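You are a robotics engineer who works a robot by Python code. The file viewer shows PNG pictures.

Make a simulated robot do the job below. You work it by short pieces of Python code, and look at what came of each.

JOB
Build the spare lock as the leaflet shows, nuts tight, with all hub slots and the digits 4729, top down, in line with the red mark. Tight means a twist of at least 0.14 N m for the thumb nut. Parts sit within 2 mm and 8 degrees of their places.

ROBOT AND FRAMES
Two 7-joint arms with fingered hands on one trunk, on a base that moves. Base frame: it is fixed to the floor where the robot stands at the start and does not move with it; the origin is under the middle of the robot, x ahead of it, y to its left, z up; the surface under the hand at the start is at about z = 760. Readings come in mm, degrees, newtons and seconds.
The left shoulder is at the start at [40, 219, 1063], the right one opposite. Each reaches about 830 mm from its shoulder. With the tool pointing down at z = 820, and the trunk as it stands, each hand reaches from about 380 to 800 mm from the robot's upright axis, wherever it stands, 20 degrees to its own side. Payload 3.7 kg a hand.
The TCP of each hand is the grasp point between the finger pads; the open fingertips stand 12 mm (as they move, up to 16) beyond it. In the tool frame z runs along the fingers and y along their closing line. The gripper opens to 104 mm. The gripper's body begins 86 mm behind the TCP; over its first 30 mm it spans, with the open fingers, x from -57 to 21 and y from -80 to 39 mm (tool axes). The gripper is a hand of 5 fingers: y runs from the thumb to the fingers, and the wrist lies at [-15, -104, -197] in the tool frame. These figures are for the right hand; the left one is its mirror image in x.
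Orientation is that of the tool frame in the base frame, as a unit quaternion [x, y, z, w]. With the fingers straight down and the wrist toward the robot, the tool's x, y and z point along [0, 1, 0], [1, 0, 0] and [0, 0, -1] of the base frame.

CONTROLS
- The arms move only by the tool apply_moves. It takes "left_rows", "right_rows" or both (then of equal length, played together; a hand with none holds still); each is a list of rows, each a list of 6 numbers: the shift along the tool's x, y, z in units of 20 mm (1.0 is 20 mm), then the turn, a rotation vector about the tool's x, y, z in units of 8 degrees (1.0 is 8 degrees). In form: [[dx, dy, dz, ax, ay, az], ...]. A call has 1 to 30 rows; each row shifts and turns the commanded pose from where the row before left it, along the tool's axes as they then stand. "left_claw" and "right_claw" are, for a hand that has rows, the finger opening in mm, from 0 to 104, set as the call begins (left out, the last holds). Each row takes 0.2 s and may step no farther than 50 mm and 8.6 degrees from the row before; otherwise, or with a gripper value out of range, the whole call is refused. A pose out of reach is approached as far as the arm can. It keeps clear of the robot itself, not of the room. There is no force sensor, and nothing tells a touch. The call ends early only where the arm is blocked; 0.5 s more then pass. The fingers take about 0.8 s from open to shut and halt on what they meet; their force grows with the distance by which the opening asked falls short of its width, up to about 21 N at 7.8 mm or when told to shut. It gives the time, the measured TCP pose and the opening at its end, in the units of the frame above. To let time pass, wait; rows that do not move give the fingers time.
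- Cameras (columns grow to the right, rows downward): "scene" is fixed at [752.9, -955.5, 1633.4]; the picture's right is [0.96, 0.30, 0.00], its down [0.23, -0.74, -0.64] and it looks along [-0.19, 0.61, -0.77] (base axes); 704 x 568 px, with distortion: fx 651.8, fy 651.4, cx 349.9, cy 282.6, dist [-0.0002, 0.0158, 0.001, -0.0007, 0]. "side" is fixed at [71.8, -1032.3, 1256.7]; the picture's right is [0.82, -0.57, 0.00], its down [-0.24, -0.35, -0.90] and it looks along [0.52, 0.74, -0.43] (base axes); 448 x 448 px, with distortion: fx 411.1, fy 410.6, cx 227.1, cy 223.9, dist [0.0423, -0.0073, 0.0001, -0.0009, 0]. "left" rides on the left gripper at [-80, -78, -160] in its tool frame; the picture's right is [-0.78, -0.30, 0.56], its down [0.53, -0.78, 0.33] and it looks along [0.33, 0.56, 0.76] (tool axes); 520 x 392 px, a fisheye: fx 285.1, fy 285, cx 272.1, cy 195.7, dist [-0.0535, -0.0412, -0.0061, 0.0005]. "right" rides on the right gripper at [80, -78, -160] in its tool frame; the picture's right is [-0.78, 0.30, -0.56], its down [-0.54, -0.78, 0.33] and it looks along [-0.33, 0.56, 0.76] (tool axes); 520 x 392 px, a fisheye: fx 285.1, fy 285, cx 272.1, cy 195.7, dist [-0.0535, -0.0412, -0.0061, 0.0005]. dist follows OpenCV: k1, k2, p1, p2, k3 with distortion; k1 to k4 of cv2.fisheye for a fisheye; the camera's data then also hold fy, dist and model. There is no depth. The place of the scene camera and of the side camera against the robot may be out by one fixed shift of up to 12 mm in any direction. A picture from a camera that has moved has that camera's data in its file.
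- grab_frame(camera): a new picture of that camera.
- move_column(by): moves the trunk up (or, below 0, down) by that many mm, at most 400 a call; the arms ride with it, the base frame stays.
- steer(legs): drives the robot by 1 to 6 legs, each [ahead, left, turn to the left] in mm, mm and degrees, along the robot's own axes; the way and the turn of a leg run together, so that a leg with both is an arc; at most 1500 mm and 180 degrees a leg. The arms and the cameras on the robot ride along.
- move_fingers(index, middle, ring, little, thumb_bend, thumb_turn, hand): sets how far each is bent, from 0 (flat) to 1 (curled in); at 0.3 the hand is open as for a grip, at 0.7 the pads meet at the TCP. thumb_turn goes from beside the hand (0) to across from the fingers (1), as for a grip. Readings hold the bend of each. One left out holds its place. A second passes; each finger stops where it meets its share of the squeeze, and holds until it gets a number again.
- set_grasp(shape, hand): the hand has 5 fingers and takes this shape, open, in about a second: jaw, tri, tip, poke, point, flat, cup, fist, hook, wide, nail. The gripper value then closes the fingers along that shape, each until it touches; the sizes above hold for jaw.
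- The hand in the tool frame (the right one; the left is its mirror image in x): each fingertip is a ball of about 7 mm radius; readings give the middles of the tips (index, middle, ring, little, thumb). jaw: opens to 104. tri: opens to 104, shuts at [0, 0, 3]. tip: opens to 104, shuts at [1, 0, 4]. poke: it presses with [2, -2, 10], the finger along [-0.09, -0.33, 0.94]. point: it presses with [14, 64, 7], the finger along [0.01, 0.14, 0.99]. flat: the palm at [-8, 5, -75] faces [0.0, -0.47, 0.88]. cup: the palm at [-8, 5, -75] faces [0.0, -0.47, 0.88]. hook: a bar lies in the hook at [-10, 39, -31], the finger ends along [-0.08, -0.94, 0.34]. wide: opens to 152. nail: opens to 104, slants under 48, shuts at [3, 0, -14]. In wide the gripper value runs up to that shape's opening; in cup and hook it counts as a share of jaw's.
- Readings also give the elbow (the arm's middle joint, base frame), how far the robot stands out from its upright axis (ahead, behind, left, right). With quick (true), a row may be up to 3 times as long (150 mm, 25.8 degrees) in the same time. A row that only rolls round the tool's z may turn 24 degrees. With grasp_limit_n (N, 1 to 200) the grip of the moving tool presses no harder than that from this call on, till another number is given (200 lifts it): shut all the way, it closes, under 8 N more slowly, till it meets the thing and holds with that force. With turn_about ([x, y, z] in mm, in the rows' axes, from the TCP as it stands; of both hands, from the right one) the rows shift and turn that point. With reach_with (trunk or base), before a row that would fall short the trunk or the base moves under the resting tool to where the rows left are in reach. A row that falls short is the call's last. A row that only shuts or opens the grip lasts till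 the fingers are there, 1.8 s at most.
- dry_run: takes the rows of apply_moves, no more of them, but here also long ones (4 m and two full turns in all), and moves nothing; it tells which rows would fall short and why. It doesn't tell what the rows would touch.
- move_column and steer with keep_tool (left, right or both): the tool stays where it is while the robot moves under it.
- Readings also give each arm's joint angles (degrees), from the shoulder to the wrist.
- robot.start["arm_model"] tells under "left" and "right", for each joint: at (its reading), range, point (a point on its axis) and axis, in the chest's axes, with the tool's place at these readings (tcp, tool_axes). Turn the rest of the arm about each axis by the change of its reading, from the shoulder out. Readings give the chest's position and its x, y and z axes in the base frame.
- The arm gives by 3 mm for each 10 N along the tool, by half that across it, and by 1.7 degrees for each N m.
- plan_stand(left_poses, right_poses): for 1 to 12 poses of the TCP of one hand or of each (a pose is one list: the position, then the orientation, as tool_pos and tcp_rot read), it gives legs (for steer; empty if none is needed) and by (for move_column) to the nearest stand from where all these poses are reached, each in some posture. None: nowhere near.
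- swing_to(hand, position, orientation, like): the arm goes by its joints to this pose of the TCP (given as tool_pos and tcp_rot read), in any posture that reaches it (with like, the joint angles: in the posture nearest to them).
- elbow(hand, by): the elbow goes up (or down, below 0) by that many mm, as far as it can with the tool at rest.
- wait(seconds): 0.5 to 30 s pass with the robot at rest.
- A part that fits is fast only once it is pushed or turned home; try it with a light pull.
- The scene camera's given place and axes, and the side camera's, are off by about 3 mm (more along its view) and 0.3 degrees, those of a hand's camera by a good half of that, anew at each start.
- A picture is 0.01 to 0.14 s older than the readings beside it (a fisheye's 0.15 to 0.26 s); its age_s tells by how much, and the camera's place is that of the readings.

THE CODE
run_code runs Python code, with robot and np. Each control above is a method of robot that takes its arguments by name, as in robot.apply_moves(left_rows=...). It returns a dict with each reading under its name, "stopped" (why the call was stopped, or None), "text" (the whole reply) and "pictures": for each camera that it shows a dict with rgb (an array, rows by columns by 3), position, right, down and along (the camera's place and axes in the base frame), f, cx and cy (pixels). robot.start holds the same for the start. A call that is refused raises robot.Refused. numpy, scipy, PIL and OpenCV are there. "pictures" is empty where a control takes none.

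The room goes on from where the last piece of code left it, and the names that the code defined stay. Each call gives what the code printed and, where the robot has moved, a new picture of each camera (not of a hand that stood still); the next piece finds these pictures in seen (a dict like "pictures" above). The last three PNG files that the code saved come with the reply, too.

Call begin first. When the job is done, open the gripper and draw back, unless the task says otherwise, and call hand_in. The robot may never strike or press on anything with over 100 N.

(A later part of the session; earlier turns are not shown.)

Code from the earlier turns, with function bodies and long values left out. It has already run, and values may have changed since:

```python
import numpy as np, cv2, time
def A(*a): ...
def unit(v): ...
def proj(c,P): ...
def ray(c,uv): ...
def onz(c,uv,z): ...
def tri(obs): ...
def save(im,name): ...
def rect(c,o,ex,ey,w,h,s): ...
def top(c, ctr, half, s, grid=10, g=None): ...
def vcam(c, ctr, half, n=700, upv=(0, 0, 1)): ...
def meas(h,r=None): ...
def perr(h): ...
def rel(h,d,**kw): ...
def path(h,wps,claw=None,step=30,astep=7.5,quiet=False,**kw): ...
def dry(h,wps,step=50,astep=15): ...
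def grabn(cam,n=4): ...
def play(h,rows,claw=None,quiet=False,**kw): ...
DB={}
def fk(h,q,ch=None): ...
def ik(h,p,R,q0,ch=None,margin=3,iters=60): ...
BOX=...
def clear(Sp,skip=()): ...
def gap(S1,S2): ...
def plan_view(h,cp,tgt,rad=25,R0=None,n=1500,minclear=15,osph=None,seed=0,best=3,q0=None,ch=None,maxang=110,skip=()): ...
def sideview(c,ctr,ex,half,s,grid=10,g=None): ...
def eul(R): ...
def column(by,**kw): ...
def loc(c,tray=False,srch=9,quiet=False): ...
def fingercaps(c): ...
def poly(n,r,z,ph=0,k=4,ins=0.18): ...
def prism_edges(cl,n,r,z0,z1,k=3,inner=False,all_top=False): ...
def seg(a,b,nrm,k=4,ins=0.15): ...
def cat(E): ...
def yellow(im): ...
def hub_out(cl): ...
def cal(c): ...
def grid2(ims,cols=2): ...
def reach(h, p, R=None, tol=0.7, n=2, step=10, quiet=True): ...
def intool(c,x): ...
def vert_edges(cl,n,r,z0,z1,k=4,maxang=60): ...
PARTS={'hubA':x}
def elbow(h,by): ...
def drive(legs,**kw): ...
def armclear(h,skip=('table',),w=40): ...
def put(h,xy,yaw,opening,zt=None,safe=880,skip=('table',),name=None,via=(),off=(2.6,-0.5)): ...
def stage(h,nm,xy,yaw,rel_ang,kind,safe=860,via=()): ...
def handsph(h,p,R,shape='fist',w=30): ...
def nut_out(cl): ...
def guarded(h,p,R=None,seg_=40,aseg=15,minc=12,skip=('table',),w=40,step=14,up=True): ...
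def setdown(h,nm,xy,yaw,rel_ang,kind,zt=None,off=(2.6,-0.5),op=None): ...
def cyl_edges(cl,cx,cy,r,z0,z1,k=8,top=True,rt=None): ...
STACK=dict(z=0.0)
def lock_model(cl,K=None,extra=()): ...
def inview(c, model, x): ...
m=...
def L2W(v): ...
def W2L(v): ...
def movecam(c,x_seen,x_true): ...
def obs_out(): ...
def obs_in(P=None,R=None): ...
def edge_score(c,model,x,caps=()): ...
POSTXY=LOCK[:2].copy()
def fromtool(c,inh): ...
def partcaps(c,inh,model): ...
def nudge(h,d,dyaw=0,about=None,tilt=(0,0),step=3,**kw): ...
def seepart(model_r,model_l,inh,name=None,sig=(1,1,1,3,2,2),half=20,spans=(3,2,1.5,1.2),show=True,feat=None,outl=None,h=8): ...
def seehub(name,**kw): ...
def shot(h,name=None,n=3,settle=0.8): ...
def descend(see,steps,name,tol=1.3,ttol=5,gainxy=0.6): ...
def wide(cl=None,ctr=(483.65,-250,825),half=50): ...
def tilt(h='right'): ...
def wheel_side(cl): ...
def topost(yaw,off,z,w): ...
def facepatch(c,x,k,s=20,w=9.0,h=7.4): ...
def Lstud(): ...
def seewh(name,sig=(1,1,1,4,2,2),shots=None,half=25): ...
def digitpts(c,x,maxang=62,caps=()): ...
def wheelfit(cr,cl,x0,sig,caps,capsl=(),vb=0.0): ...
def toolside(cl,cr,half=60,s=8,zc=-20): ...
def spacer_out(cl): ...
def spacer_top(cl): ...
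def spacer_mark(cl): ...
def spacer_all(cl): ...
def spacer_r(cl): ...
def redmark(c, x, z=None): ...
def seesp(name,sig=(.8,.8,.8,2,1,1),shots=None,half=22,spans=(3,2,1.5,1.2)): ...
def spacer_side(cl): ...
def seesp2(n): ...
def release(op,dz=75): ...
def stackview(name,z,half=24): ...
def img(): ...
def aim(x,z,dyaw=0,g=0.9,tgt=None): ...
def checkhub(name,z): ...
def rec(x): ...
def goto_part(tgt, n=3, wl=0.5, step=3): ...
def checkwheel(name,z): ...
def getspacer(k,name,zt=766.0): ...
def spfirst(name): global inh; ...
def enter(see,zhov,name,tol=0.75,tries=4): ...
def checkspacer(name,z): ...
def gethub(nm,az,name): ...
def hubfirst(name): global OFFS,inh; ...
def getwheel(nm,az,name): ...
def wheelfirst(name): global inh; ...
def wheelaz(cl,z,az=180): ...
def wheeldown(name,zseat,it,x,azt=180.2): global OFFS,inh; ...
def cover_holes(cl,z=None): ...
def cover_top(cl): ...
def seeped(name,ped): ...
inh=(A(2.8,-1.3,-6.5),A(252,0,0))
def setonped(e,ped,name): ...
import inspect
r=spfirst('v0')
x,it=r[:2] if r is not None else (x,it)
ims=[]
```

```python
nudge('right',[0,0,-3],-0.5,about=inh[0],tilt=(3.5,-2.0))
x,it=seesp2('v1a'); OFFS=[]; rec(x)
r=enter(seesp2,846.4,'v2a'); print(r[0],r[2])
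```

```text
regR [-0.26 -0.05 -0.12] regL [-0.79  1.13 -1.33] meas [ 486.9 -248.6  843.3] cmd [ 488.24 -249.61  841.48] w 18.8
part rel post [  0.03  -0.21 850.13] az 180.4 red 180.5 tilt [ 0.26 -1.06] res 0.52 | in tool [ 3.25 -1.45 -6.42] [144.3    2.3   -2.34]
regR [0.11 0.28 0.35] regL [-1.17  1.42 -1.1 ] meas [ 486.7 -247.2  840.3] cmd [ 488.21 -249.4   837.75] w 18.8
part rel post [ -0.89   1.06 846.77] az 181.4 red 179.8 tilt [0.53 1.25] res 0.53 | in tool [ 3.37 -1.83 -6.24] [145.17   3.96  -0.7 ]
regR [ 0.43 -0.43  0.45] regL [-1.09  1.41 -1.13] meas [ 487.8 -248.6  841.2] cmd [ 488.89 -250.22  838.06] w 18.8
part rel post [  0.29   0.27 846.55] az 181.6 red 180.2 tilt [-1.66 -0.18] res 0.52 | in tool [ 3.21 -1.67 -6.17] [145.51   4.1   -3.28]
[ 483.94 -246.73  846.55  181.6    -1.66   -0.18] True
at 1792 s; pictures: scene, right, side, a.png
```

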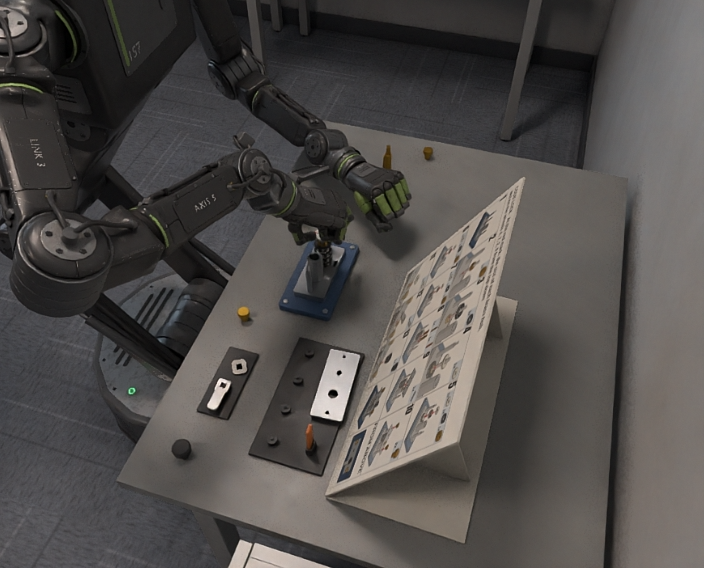

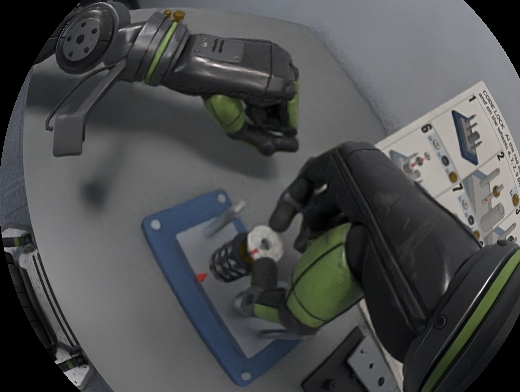

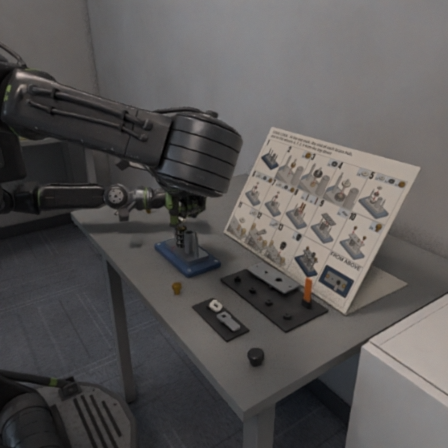

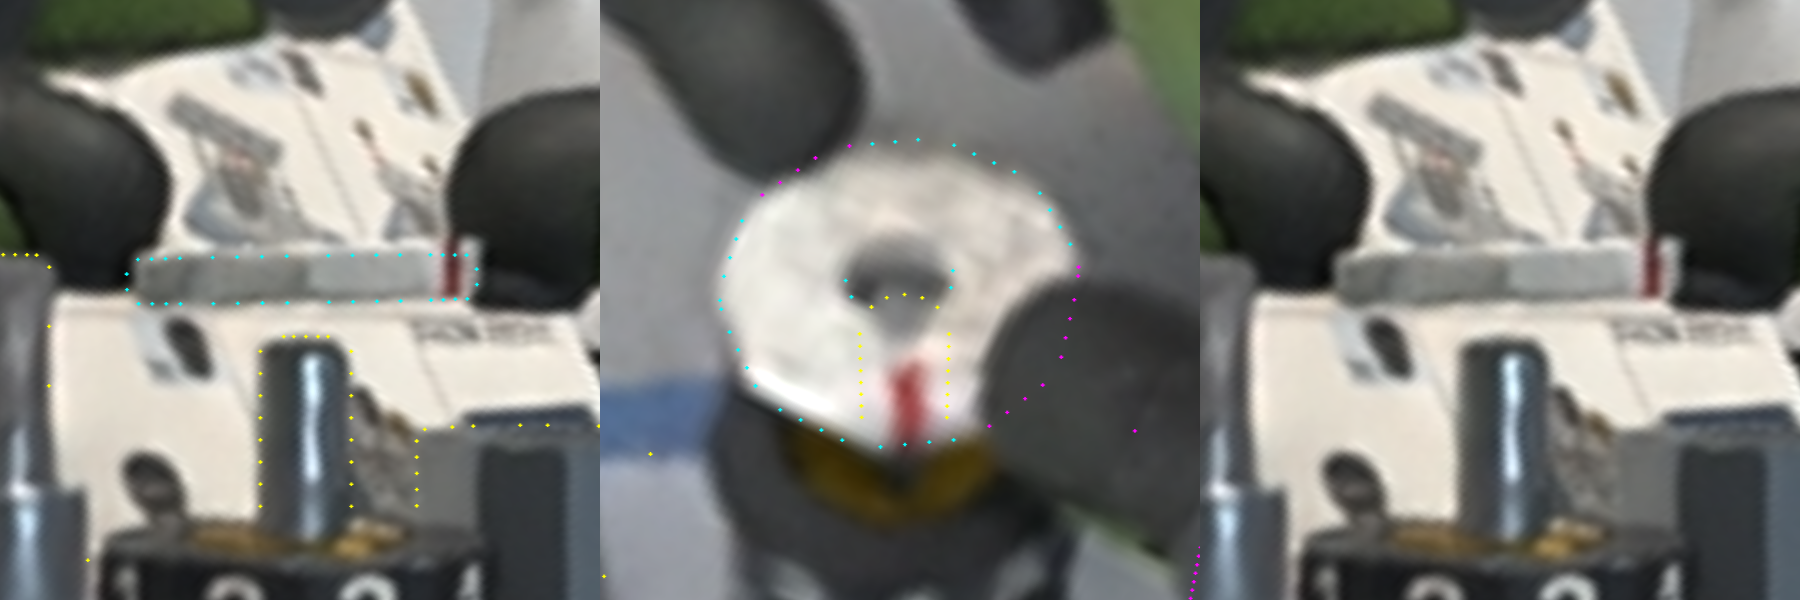

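```python
goto_part([*POSTXY,844.7])
r=descend(seesp2,[3.5,3.5,3.0],'v3a',tol=2,ttol=15); print(r[0])
```

```text
regR [-0.05 -0.2  -0.74] regL [-1.12  1.35 -1.19] meas [ 487.1 -249.8  834.8] cmd [ 488.62 -250.31  832.6 ] w 19.0
part rel post [  0.53  -0.44 841.23] az 181.3 red 179.9 tilt [-0.52  0.38] res 0.53 | in tool [ 3.2  -1.48 -6.27] [145.19   3.87  -2.11]
regR [-0.25 -0.19 -0.83] regL [-1.16  1.42 -1.21] meas [ 487.1 -248.8  832.2] cmd [ 488.62 -250.31  829.1 ] w 20.8
part rel post [  0.41  -0.44 839.11] az 182.5 red 183.3 tilt [-2.04  0.66] res 0.56 | in tool [ 2.99 -2.02 -6.13] [146.45   4.88  -3.2 ]
regR [-0.67 -0.17 -0.87] regL [-1.    1.23 -1.35] meas [ 487.  -248.6  826.4] cmd [ 488.62 -250.31  826.1 ] w 21.1
part rel post [  0.42  -0.53 835.26] az 182.3 red 182.7 tilt [-2.6   2.47] res 0.56 | in tool [ 3.16 -2.13 -6.64] [146.33   6.73  -2.75]
[ 484.07 -247.53  835.26  182.29   -2.6     2.47]
at 1799 s; pictures: scene, right, side, a.png
```

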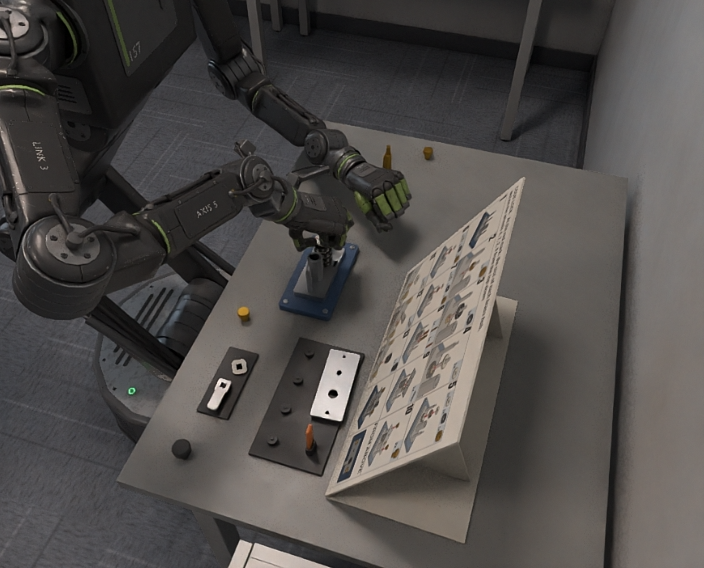

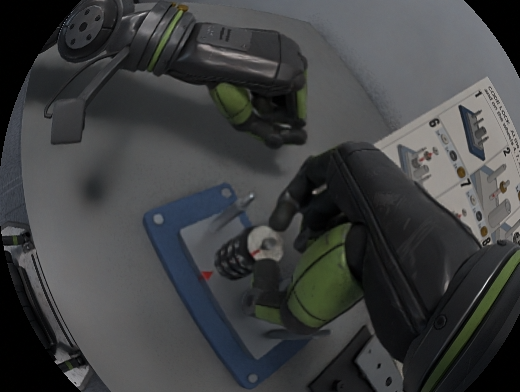

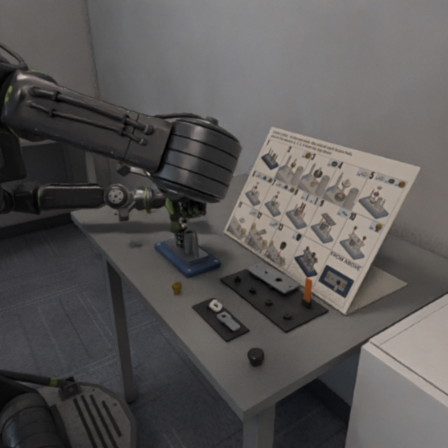

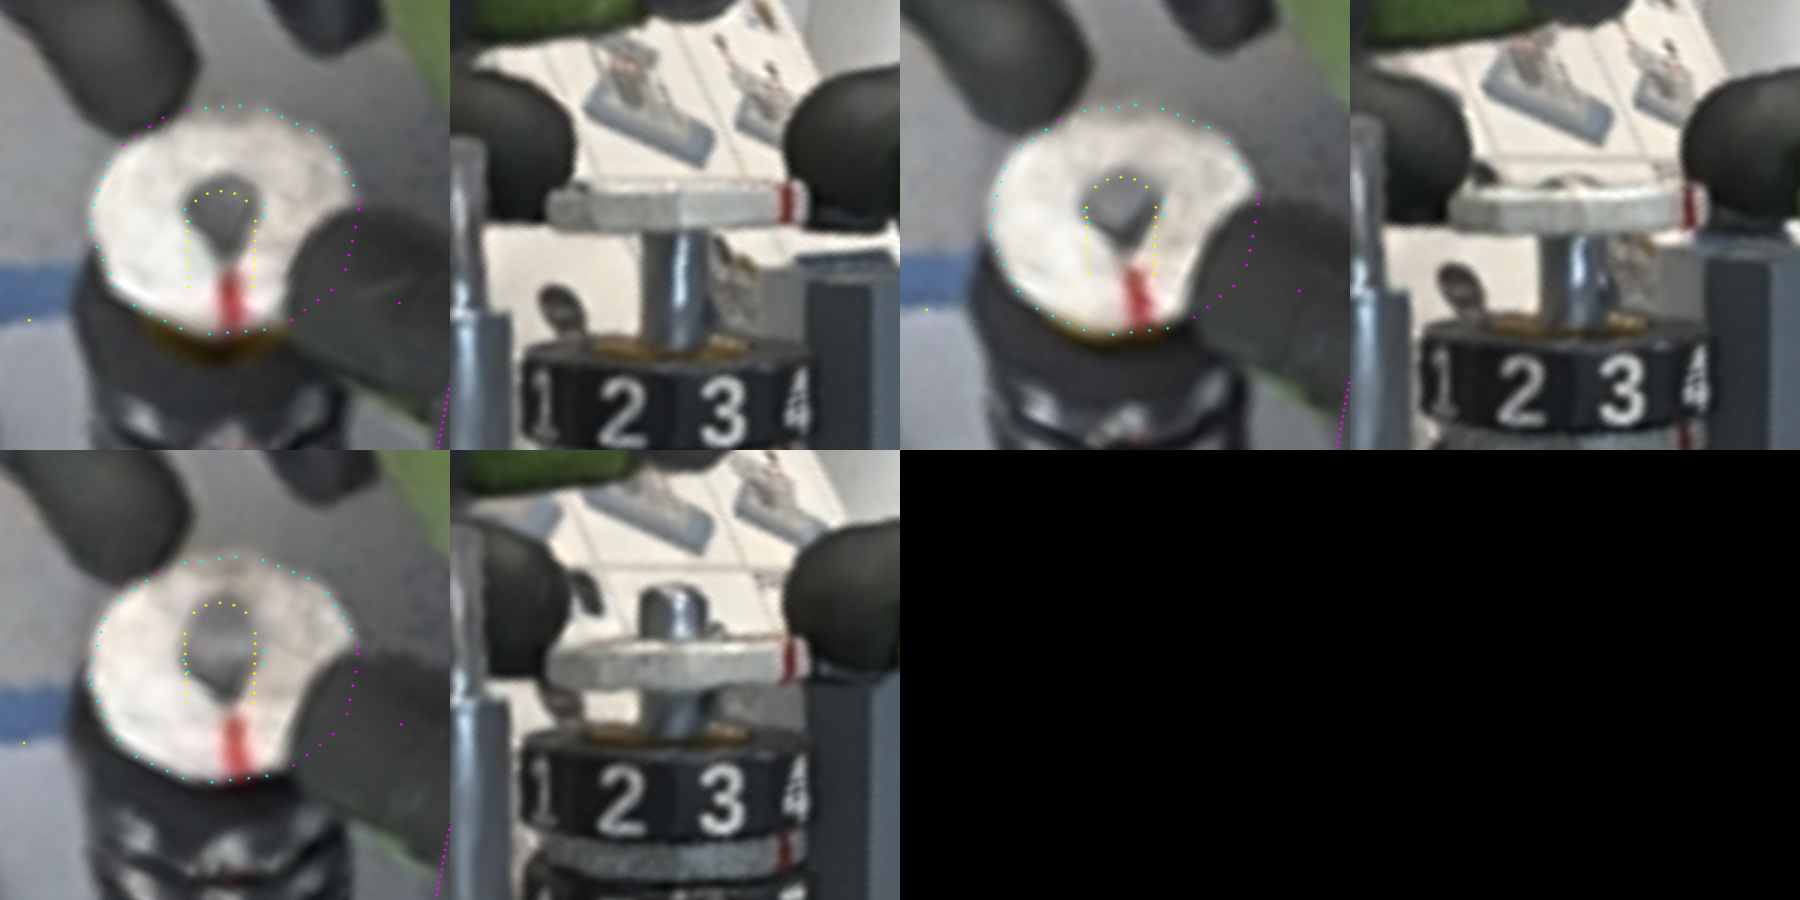

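```python
nudge('right',[-0.3,0.3,0],-2.3,about=inh[0])
r=descend(seesp2,[2.2,1.8],'v4a',tol=2.5,ttol=15); print(r[0])
```

```text
regR [-0.42 -0.04 -1.33] regL [-1.05  1.39 -1.17] meas [ 486.9 -249.1  825.5] cmd [ 488.27 -250.14  823.9 ] w 20.1
part rel post [  0.86  -0.46 833.19] az 179.8 red 178.2 tilt [-0.93  0.55] res 0.56 | in tool [ 3.   -1.61 -5.78] [146.3    4.52  -2.35]
regR [ 0.87 -0.18 -1.49] regL [-1.03  1.31 -1.2 ] meas [ 487.8 -249.   823.4] cmd [ 488.27 -250.14  822.1 ] w 20.2
part rel post [  0.45   0.01 830.34] az 179.1 red 177.7 tilt [-0.63 -0.43] res 0.49 | in tool [ 2.92 -1.22 -5.39] [145.54   3.53  -2.62]
[ 484.1  -246.99  830.34  179.1    -0.63   -0.43]
at 1803 s; pictures: scene, right, side, a.png
```

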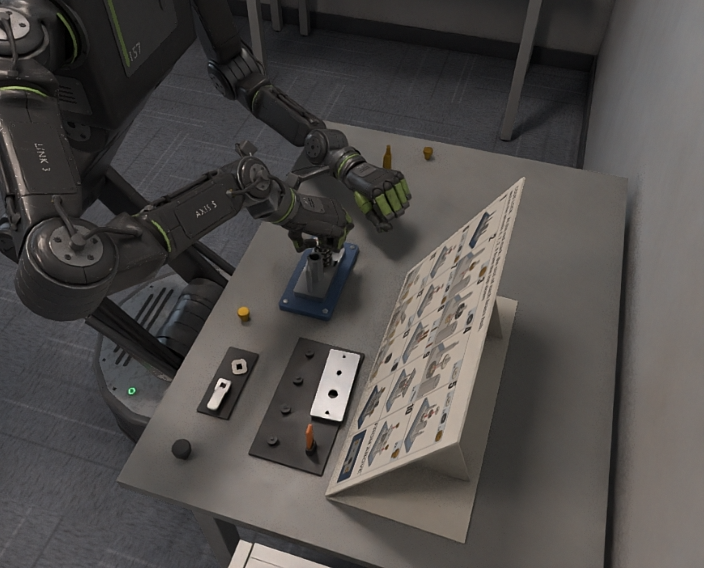

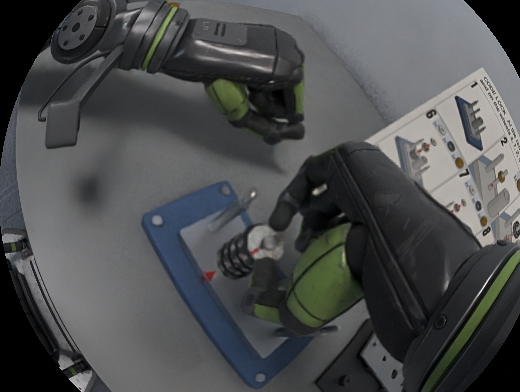

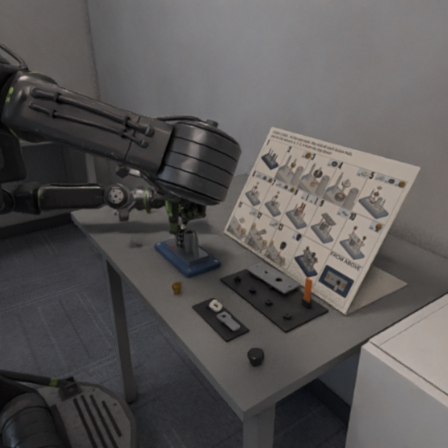

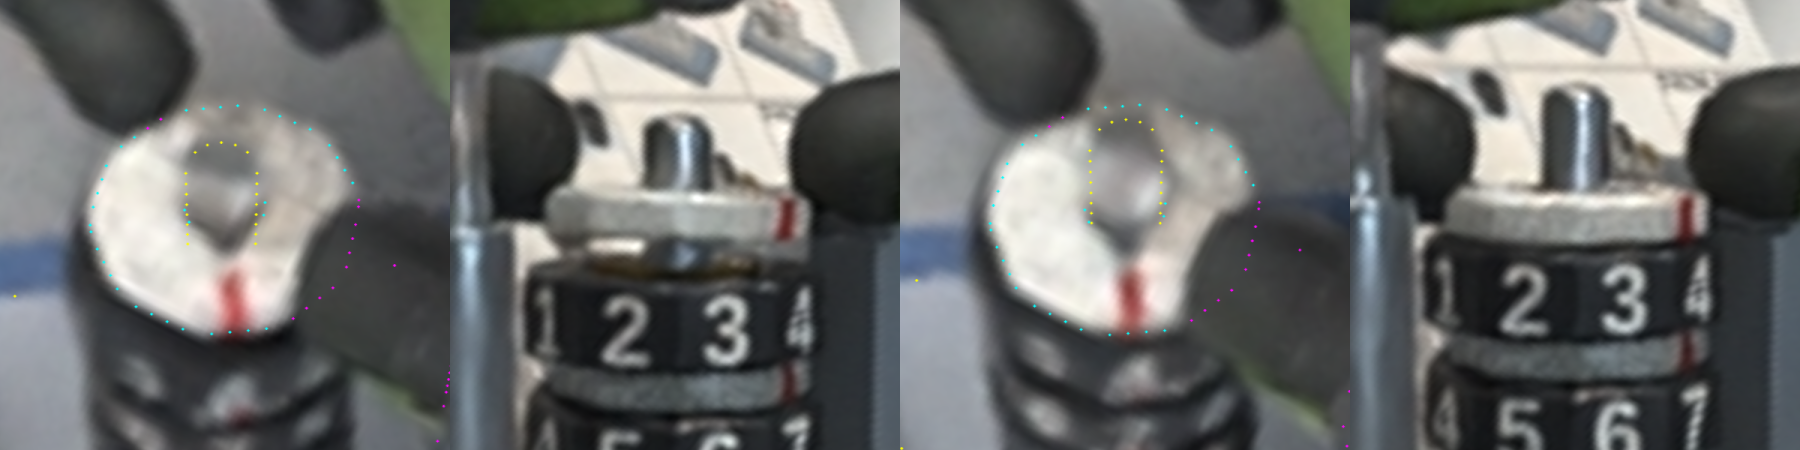

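```python
release(30,50)
print(checkspacer('v5',830.0))
STACK['z']=48
```

```text
fit [ 483.84 -247.2   830.23  180.04   -0.78   -0.54] sd [0.1  0.09 0.05 1.63 0.28 0.35] res 0.53 n [48, 52]
red 179.75895518863592
wheel at [ -0.04  -0.02 785.3 ] az 179.3 from 4 digits
wheel at [  0.14   1.07 797.35] az 177.8 from 2 digits
wheel at [  0.36   0.19 809.29] az 177.3 from 4 digits
wheel at [ -0.07   1.33 821.37] az 180.9 from 4 digits
[ 483.84 -247.2   830.23  180.04   -0.78   -0.54]
at 1809 s; pictures: scene, right, side, a.png
```

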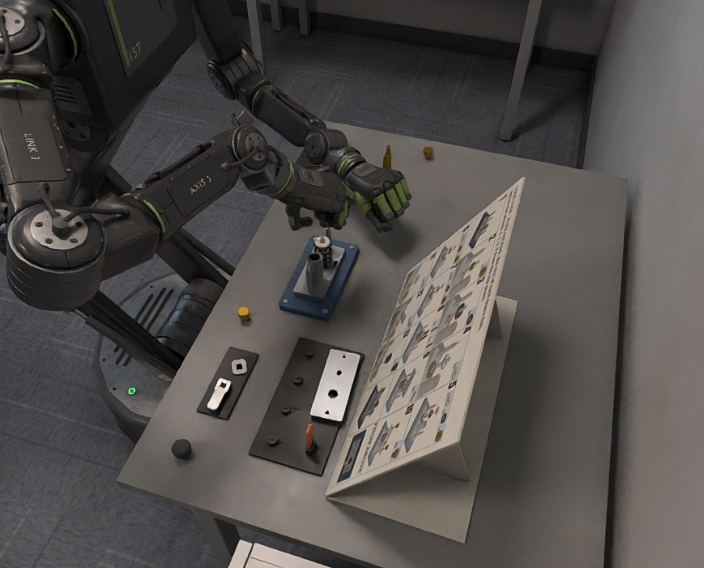

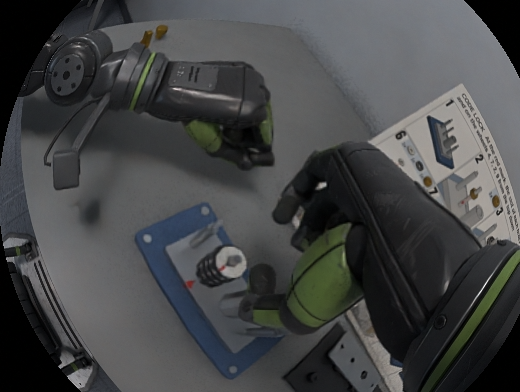

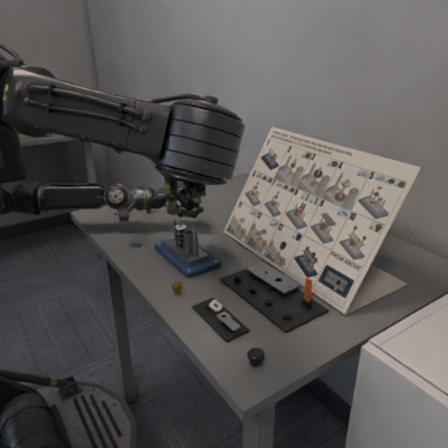

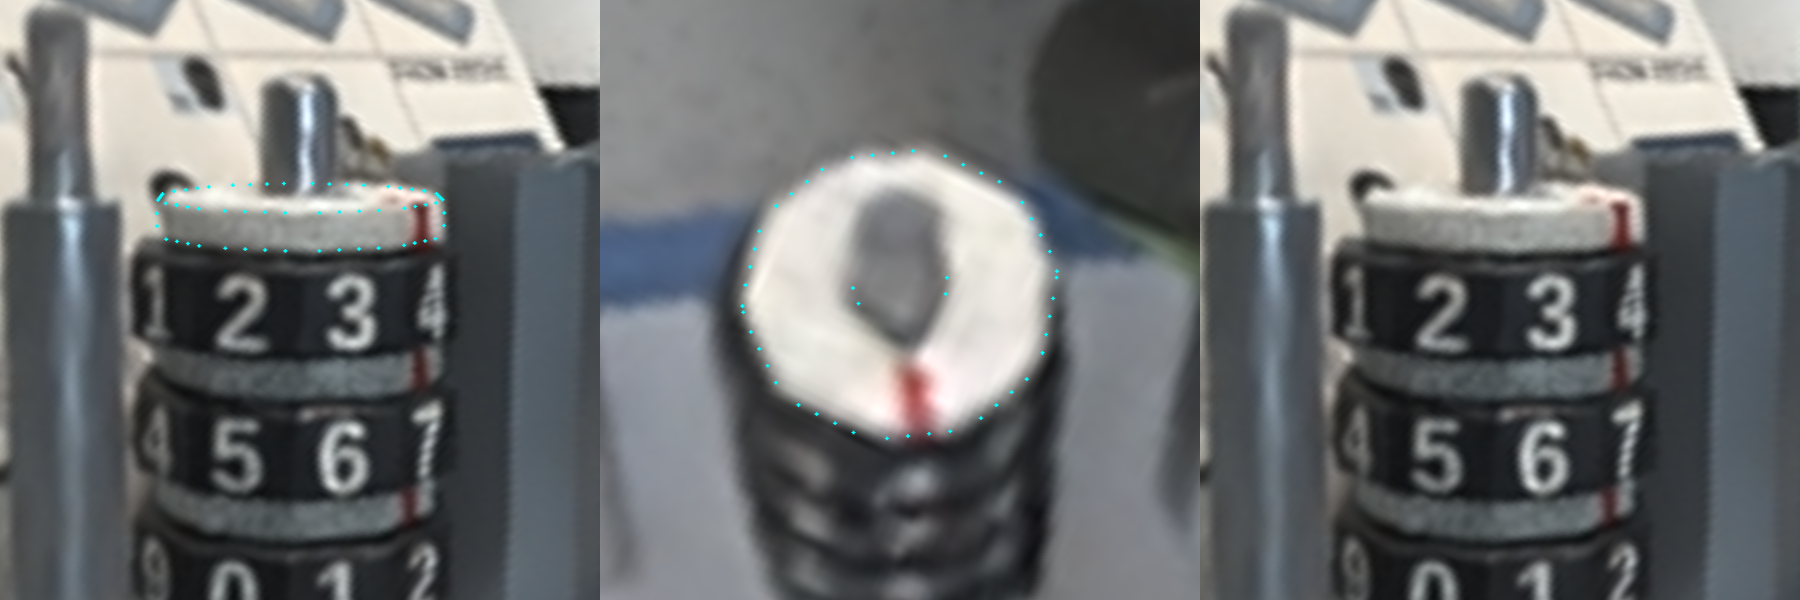

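```python
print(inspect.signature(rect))
import glob,os
print(os.getcwd(),glob.glob('*.png'))
print(BOX.keys())
for k,v in BOX.items(): print(k,v)
print(PARTS)
```

```text
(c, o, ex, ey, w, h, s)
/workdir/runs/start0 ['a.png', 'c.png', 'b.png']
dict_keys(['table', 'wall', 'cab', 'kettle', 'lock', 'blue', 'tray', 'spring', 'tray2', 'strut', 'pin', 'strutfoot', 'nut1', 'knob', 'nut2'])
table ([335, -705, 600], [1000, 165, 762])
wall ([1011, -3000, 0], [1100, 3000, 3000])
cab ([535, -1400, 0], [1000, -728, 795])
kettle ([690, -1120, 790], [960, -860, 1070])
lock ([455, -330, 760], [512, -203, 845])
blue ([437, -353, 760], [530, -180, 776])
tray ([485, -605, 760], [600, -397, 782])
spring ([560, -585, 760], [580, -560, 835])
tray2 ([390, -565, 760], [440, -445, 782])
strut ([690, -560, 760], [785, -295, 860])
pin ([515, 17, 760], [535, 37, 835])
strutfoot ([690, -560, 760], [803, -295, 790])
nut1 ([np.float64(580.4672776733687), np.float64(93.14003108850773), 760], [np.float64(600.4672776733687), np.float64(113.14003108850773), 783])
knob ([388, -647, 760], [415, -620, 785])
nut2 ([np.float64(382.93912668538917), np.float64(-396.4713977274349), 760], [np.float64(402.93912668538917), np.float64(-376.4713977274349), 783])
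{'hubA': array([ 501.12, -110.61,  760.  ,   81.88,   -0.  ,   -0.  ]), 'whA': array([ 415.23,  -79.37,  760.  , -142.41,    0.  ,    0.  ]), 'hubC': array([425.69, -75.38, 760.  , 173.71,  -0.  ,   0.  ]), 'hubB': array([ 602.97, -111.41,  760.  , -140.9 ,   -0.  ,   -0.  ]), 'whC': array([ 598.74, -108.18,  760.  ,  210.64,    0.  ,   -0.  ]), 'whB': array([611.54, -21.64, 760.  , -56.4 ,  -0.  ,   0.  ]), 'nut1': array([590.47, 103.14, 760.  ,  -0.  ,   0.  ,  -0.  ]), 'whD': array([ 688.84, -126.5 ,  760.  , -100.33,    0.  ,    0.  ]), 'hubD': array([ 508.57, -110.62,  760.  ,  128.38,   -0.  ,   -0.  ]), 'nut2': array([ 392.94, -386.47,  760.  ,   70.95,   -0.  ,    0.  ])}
at 1809 s; pictures: none, as the robot has not moved
```

```python
o=A([775,-213,1025.]);ex=A([0,-1.,0]);ey=unit(A([-150,0,-260.]))
def res_at(c,u,v):
    P=o+ex*u+ey*v
    q=proj(c,np.array([P,P+ex*5,P+ey*5]))
    q=np.asarray(q)[:,:2]
    if (P-c['position'])@c['along']<10 or not(20<q[0,0]<500 and 10<q[0,1]<380): return 0
    if q[0,0]>270 and q[0,1]>140 and c.get('hand')=='right': return 0
    if q[0,0]<300 and q[0,1]>140 and c.get('hand')=='left': return 0
    M=np.array([q[1]-q[0],q[2]-q[0]])/5
    return np.linalg.svd(M)[1][1]
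ims=[]
for nm,(u,v) in {'8':(213,160),'9':(298,160),'10':(383,160),'11':(43,250),'12':(128,250),'13':(213,250),'fin':(298,250),'above':(383,250)}.items():
    sc=sorted([(res_at(c,u,v),k) for k,c in DB.items() if isinstance(c,dict) and 'rgb' in c],reverse=True)[:4]
    print(nm,[(round(a,2),k) for a,k in sc])
    c=DB[sc[0][1]]
    im=rect(c,o+ex*(u-56)+ey*(v-56),ex,ey,112,112,4)
    ims.append(np.clip(im*1.25,0,255).astype(np.uint8))
save(grid2(ims,4),'a.png')
```

```text
8 [(np.float64(0.97), 'cr7'), (np.float64(0.89), 'cr0'), (np.float64(0.87), 'cr5'), (np.float64(0.83), 'sE4')]
9 [(np.float64(0.97), 'cr7'), (np.float64(0.86), 'cr5'), (np.float64(0.84), 'cr6'), (np.float64(0.57), 'cr3')]
10 [(np.float64(0.88), 'cr6'), (np.float64(0.75), 'cr7'), (np.float64(0.69), 'cr5'), (np.float64(0.51), 'room1')]
11 [(np.float64(1.01), 'k1'), (np.float64(0.97), 'k0'), (np.float64(0.94), 'cr2'), (np.float64(0.9), 'st_hubD')]
12 [(np.float64(1.28), 'sD7'), (np.float64(1.27), 'sD6'), (np.float64(1.26), 'sD5'), (np.float64(1.14), 'sD8')]
13 [(np.float64(1.32), 'sC6c'), (np.float64(1.31), 'sC6a'), (np.float64(1.3), 'sC5'), (np.float64(1.15), 'sC6d')]
fin [(np.float64(1.32), 'sD3'), (np.float64(1.3), 'sD2'), (np.float64(1.26), 'sD1'), (np.float64(1.24), 'sD4')]
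above [(np.float64(1.02), 'sD3'), (np.float64(1.01), 'sD2'), (np.float64(0.99), 'sD1'), (np.float64(0.98), 'sD4')]
at 1809 s; pictures: a.png
```

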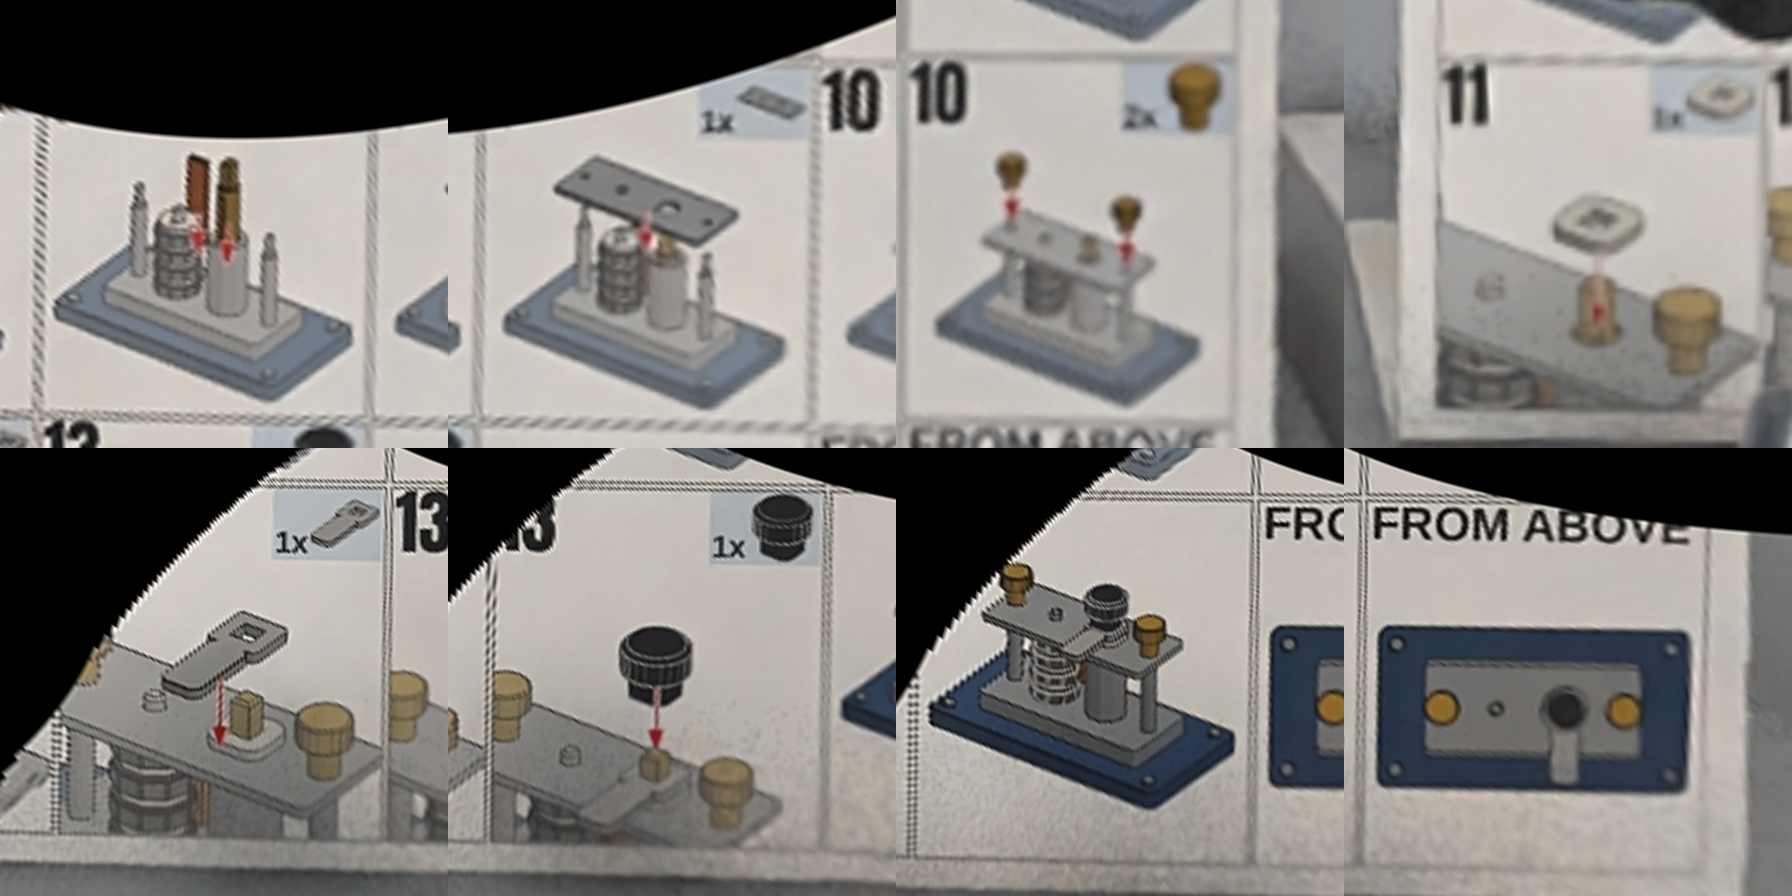

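```python
def vis(c,P):
    if (P-c['position'])@c['along']<10: return False
    q=np.asarray(proj(c,np.array([P])))[0]
    if not(15<q[0]<505 and 8<q[1]<384): return False
    if np.hypot(q[0]-272,q[1]-196)>262: return False
    if c.get('hand')=='right' and q[0]>245 and q[1]>140: return False
    if c.get('hand')=='left' and q[0]<305 and q[1]>140: return False
    return True
def bestviews(P,n=8,keys=None,dz=30,mind=18):
    P=A(P);L=[]
    for k,c in DB.items():
        if keys is not None and k not in keys: continue
        if isinstance(c,dict) and 'rgb' in c and 'hand' in c and vis(c,P+[0,0,dz]) and vis(c,P-[0,0,dz]):
            d=c['position']-P; L.append((np.linalg.norm(d),k,d/np.linalg.norm(d)))
    L.sort(key=lambda t:t[0]); out=[]
    for d,k,u in L:
        if all(np.degrees(np.arccos(min(1,u@u2)))>mind for _,_,u2 in out): out.append((d,k,u))
        if len(out)>=n: break
    return out
def vim(c,ctr,half,n=450,g=1.3):
    v=vcam(c,A(ctr),half,n=n)
    v=v if isinstance(v,np.ndarray) else (v['rgb'] if isinstance(v,dict) else v[0])
    return np.clip(v*g,0,255).astype(np.uint8)
def lab(im,t):
    im=np.ascontiguousarray(im); cv2.putText(im,t,(5,18),cv2.FONT_HERSHEY_SIMPLEX,0.55,(255,255,0),1); return im
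import cv2
ims=[]
for P in ([525,27.5,797],[568,-573,797]):
    B=bestviews(P,4)
    for d,k,u in B:
        t='%s d%.0f az%.0f el%.0f'%(k,d,np.degrees(np.arctan2(u[1],u[0]))%360,np.degrees(np.arcsin(u[2]))); print(t)
        ims.append(lab(vim(DB[k],P,45,g=1.6),t))
save(grid2(ims,4),'a.png')
```

```text
hA4 d131 az274 el76
h43 d143 az213 el56
hC0 d145 az17 el77
pB d203 az181 el46
sD1 d168 az90 el57
sC6c d234 az90 el34
cr6 d269 az167 el56
p0l d469 az110 el6
at 1809 s; pictures: a.png
```

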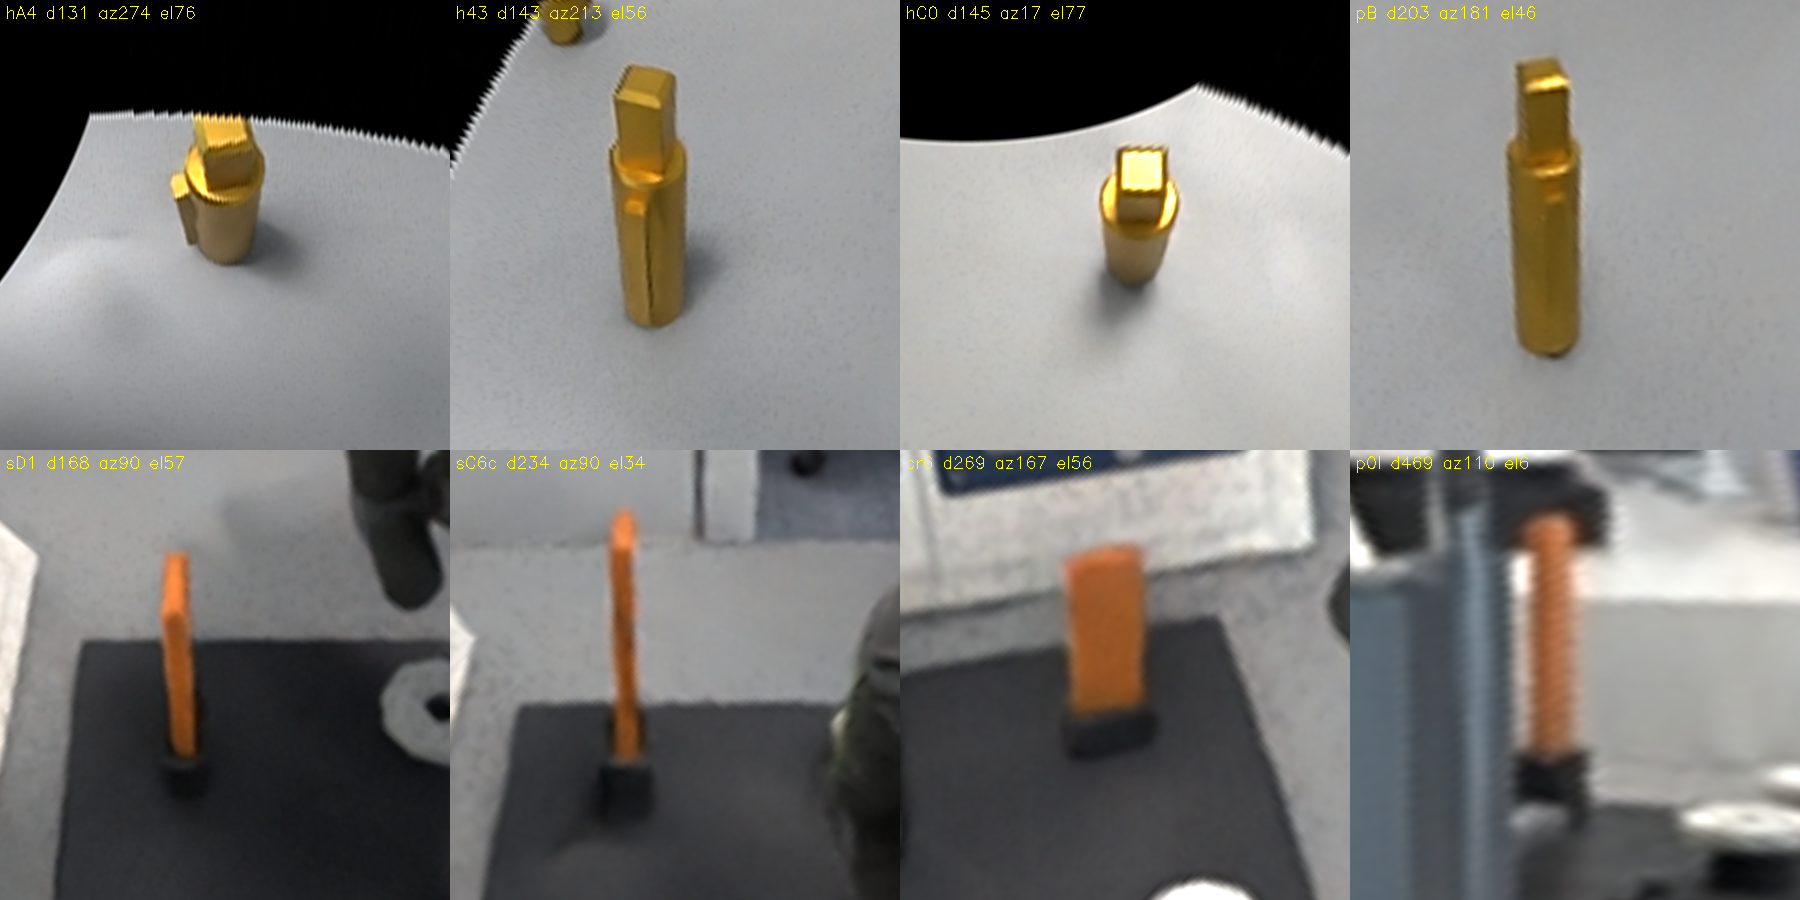

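```python
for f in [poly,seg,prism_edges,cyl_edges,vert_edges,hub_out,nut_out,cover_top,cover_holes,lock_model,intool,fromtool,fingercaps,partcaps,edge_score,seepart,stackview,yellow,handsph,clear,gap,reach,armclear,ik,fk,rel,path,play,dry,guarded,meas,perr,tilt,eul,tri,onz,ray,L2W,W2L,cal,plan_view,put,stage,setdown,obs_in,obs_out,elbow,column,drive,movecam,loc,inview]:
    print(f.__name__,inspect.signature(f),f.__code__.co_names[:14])
c=DB['v5l']
m=nut_out(A([500,-200,760,0,0,0.]),c)
print(type(m),len(m),[getattr(t,'shape',type(t)) for t in m][:5])
```

```text
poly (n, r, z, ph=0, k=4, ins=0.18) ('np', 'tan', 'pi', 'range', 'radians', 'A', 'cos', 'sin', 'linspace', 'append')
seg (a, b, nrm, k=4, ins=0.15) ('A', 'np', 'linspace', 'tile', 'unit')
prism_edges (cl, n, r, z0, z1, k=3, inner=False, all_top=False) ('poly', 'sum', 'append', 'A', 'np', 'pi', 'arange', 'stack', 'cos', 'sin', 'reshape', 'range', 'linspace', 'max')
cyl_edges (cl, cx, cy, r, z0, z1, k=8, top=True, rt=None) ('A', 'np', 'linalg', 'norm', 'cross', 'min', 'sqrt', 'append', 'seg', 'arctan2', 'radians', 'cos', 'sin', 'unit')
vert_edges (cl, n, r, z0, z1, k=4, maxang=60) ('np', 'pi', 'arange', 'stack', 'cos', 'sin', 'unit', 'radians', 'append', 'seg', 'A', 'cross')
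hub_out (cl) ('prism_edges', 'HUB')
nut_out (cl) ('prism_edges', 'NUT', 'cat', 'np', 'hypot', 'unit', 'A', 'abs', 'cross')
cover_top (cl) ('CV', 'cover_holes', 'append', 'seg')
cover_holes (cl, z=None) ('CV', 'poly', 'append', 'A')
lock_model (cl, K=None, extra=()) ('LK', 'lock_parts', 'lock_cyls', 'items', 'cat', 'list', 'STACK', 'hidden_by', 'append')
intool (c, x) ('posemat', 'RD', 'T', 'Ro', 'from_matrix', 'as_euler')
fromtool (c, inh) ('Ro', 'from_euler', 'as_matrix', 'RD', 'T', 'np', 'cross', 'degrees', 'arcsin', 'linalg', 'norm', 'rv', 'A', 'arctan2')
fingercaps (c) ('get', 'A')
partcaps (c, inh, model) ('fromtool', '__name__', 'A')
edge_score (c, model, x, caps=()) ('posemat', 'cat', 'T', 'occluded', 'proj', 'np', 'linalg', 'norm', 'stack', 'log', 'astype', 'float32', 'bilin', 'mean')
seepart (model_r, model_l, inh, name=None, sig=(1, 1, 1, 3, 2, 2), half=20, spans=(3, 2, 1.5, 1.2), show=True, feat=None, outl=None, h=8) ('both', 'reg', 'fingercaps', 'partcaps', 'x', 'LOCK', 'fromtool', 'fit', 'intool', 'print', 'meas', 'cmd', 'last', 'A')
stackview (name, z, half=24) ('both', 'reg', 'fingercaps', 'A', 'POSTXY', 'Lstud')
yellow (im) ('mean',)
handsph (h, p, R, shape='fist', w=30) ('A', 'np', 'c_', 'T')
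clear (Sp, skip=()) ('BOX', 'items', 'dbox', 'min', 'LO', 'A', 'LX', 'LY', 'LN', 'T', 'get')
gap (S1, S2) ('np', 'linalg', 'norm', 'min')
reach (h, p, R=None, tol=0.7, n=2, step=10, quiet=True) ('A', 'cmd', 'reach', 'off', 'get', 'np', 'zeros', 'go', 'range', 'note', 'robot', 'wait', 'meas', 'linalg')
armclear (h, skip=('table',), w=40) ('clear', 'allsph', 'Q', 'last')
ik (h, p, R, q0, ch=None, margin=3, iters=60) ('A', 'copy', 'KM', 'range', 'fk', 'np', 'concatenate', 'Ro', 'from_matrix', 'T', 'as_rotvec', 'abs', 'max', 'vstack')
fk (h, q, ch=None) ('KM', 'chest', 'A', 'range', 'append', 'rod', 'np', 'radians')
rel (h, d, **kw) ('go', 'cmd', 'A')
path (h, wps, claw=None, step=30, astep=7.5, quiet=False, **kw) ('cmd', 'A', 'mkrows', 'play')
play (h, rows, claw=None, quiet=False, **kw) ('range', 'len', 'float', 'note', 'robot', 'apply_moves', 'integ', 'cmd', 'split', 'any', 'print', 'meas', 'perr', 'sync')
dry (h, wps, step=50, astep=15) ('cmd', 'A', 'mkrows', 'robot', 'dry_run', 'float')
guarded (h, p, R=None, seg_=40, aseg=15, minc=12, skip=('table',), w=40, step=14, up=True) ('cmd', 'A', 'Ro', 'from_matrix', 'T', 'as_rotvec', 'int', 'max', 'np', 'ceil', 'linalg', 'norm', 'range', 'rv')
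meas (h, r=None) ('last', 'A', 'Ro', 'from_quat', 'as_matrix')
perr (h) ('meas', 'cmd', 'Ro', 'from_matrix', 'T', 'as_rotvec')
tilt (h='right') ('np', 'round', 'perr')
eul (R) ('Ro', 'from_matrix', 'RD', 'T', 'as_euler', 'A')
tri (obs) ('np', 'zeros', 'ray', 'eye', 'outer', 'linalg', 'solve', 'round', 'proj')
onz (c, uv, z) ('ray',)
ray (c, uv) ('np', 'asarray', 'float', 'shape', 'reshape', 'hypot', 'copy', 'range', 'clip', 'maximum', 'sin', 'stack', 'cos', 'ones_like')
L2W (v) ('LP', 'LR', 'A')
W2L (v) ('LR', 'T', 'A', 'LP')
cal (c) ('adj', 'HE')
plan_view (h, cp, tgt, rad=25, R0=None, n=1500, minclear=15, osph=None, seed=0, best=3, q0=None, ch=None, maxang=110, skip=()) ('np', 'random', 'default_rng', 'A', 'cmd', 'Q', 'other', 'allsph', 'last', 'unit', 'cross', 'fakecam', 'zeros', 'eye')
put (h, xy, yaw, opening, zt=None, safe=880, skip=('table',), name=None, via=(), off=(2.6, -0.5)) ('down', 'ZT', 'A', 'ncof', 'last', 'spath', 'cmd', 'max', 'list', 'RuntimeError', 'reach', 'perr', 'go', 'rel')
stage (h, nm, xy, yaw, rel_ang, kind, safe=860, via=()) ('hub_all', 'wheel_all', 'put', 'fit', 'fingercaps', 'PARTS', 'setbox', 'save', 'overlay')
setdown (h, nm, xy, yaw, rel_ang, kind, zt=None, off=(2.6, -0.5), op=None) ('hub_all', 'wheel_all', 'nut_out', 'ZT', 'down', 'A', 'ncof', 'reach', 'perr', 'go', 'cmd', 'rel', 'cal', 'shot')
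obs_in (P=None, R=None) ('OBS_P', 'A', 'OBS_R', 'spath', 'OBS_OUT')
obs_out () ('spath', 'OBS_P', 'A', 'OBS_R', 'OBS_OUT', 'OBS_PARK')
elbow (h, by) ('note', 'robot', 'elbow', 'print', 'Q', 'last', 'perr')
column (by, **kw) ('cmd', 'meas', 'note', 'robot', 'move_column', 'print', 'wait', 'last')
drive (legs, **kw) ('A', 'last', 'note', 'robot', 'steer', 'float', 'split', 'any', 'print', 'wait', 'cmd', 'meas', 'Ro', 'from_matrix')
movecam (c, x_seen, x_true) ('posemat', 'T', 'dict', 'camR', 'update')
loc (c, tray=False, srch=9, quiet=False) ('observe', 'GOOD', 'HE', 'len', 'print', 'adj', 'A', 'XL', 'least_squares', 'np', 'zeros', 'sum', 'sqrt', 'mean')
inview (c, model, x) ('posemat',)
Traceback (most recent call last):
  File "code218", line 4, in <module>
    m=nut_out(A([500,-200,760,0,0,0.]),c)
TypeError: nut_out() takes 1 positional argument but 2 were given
at 1809 s; pictures: none, as the robot has not moved
```

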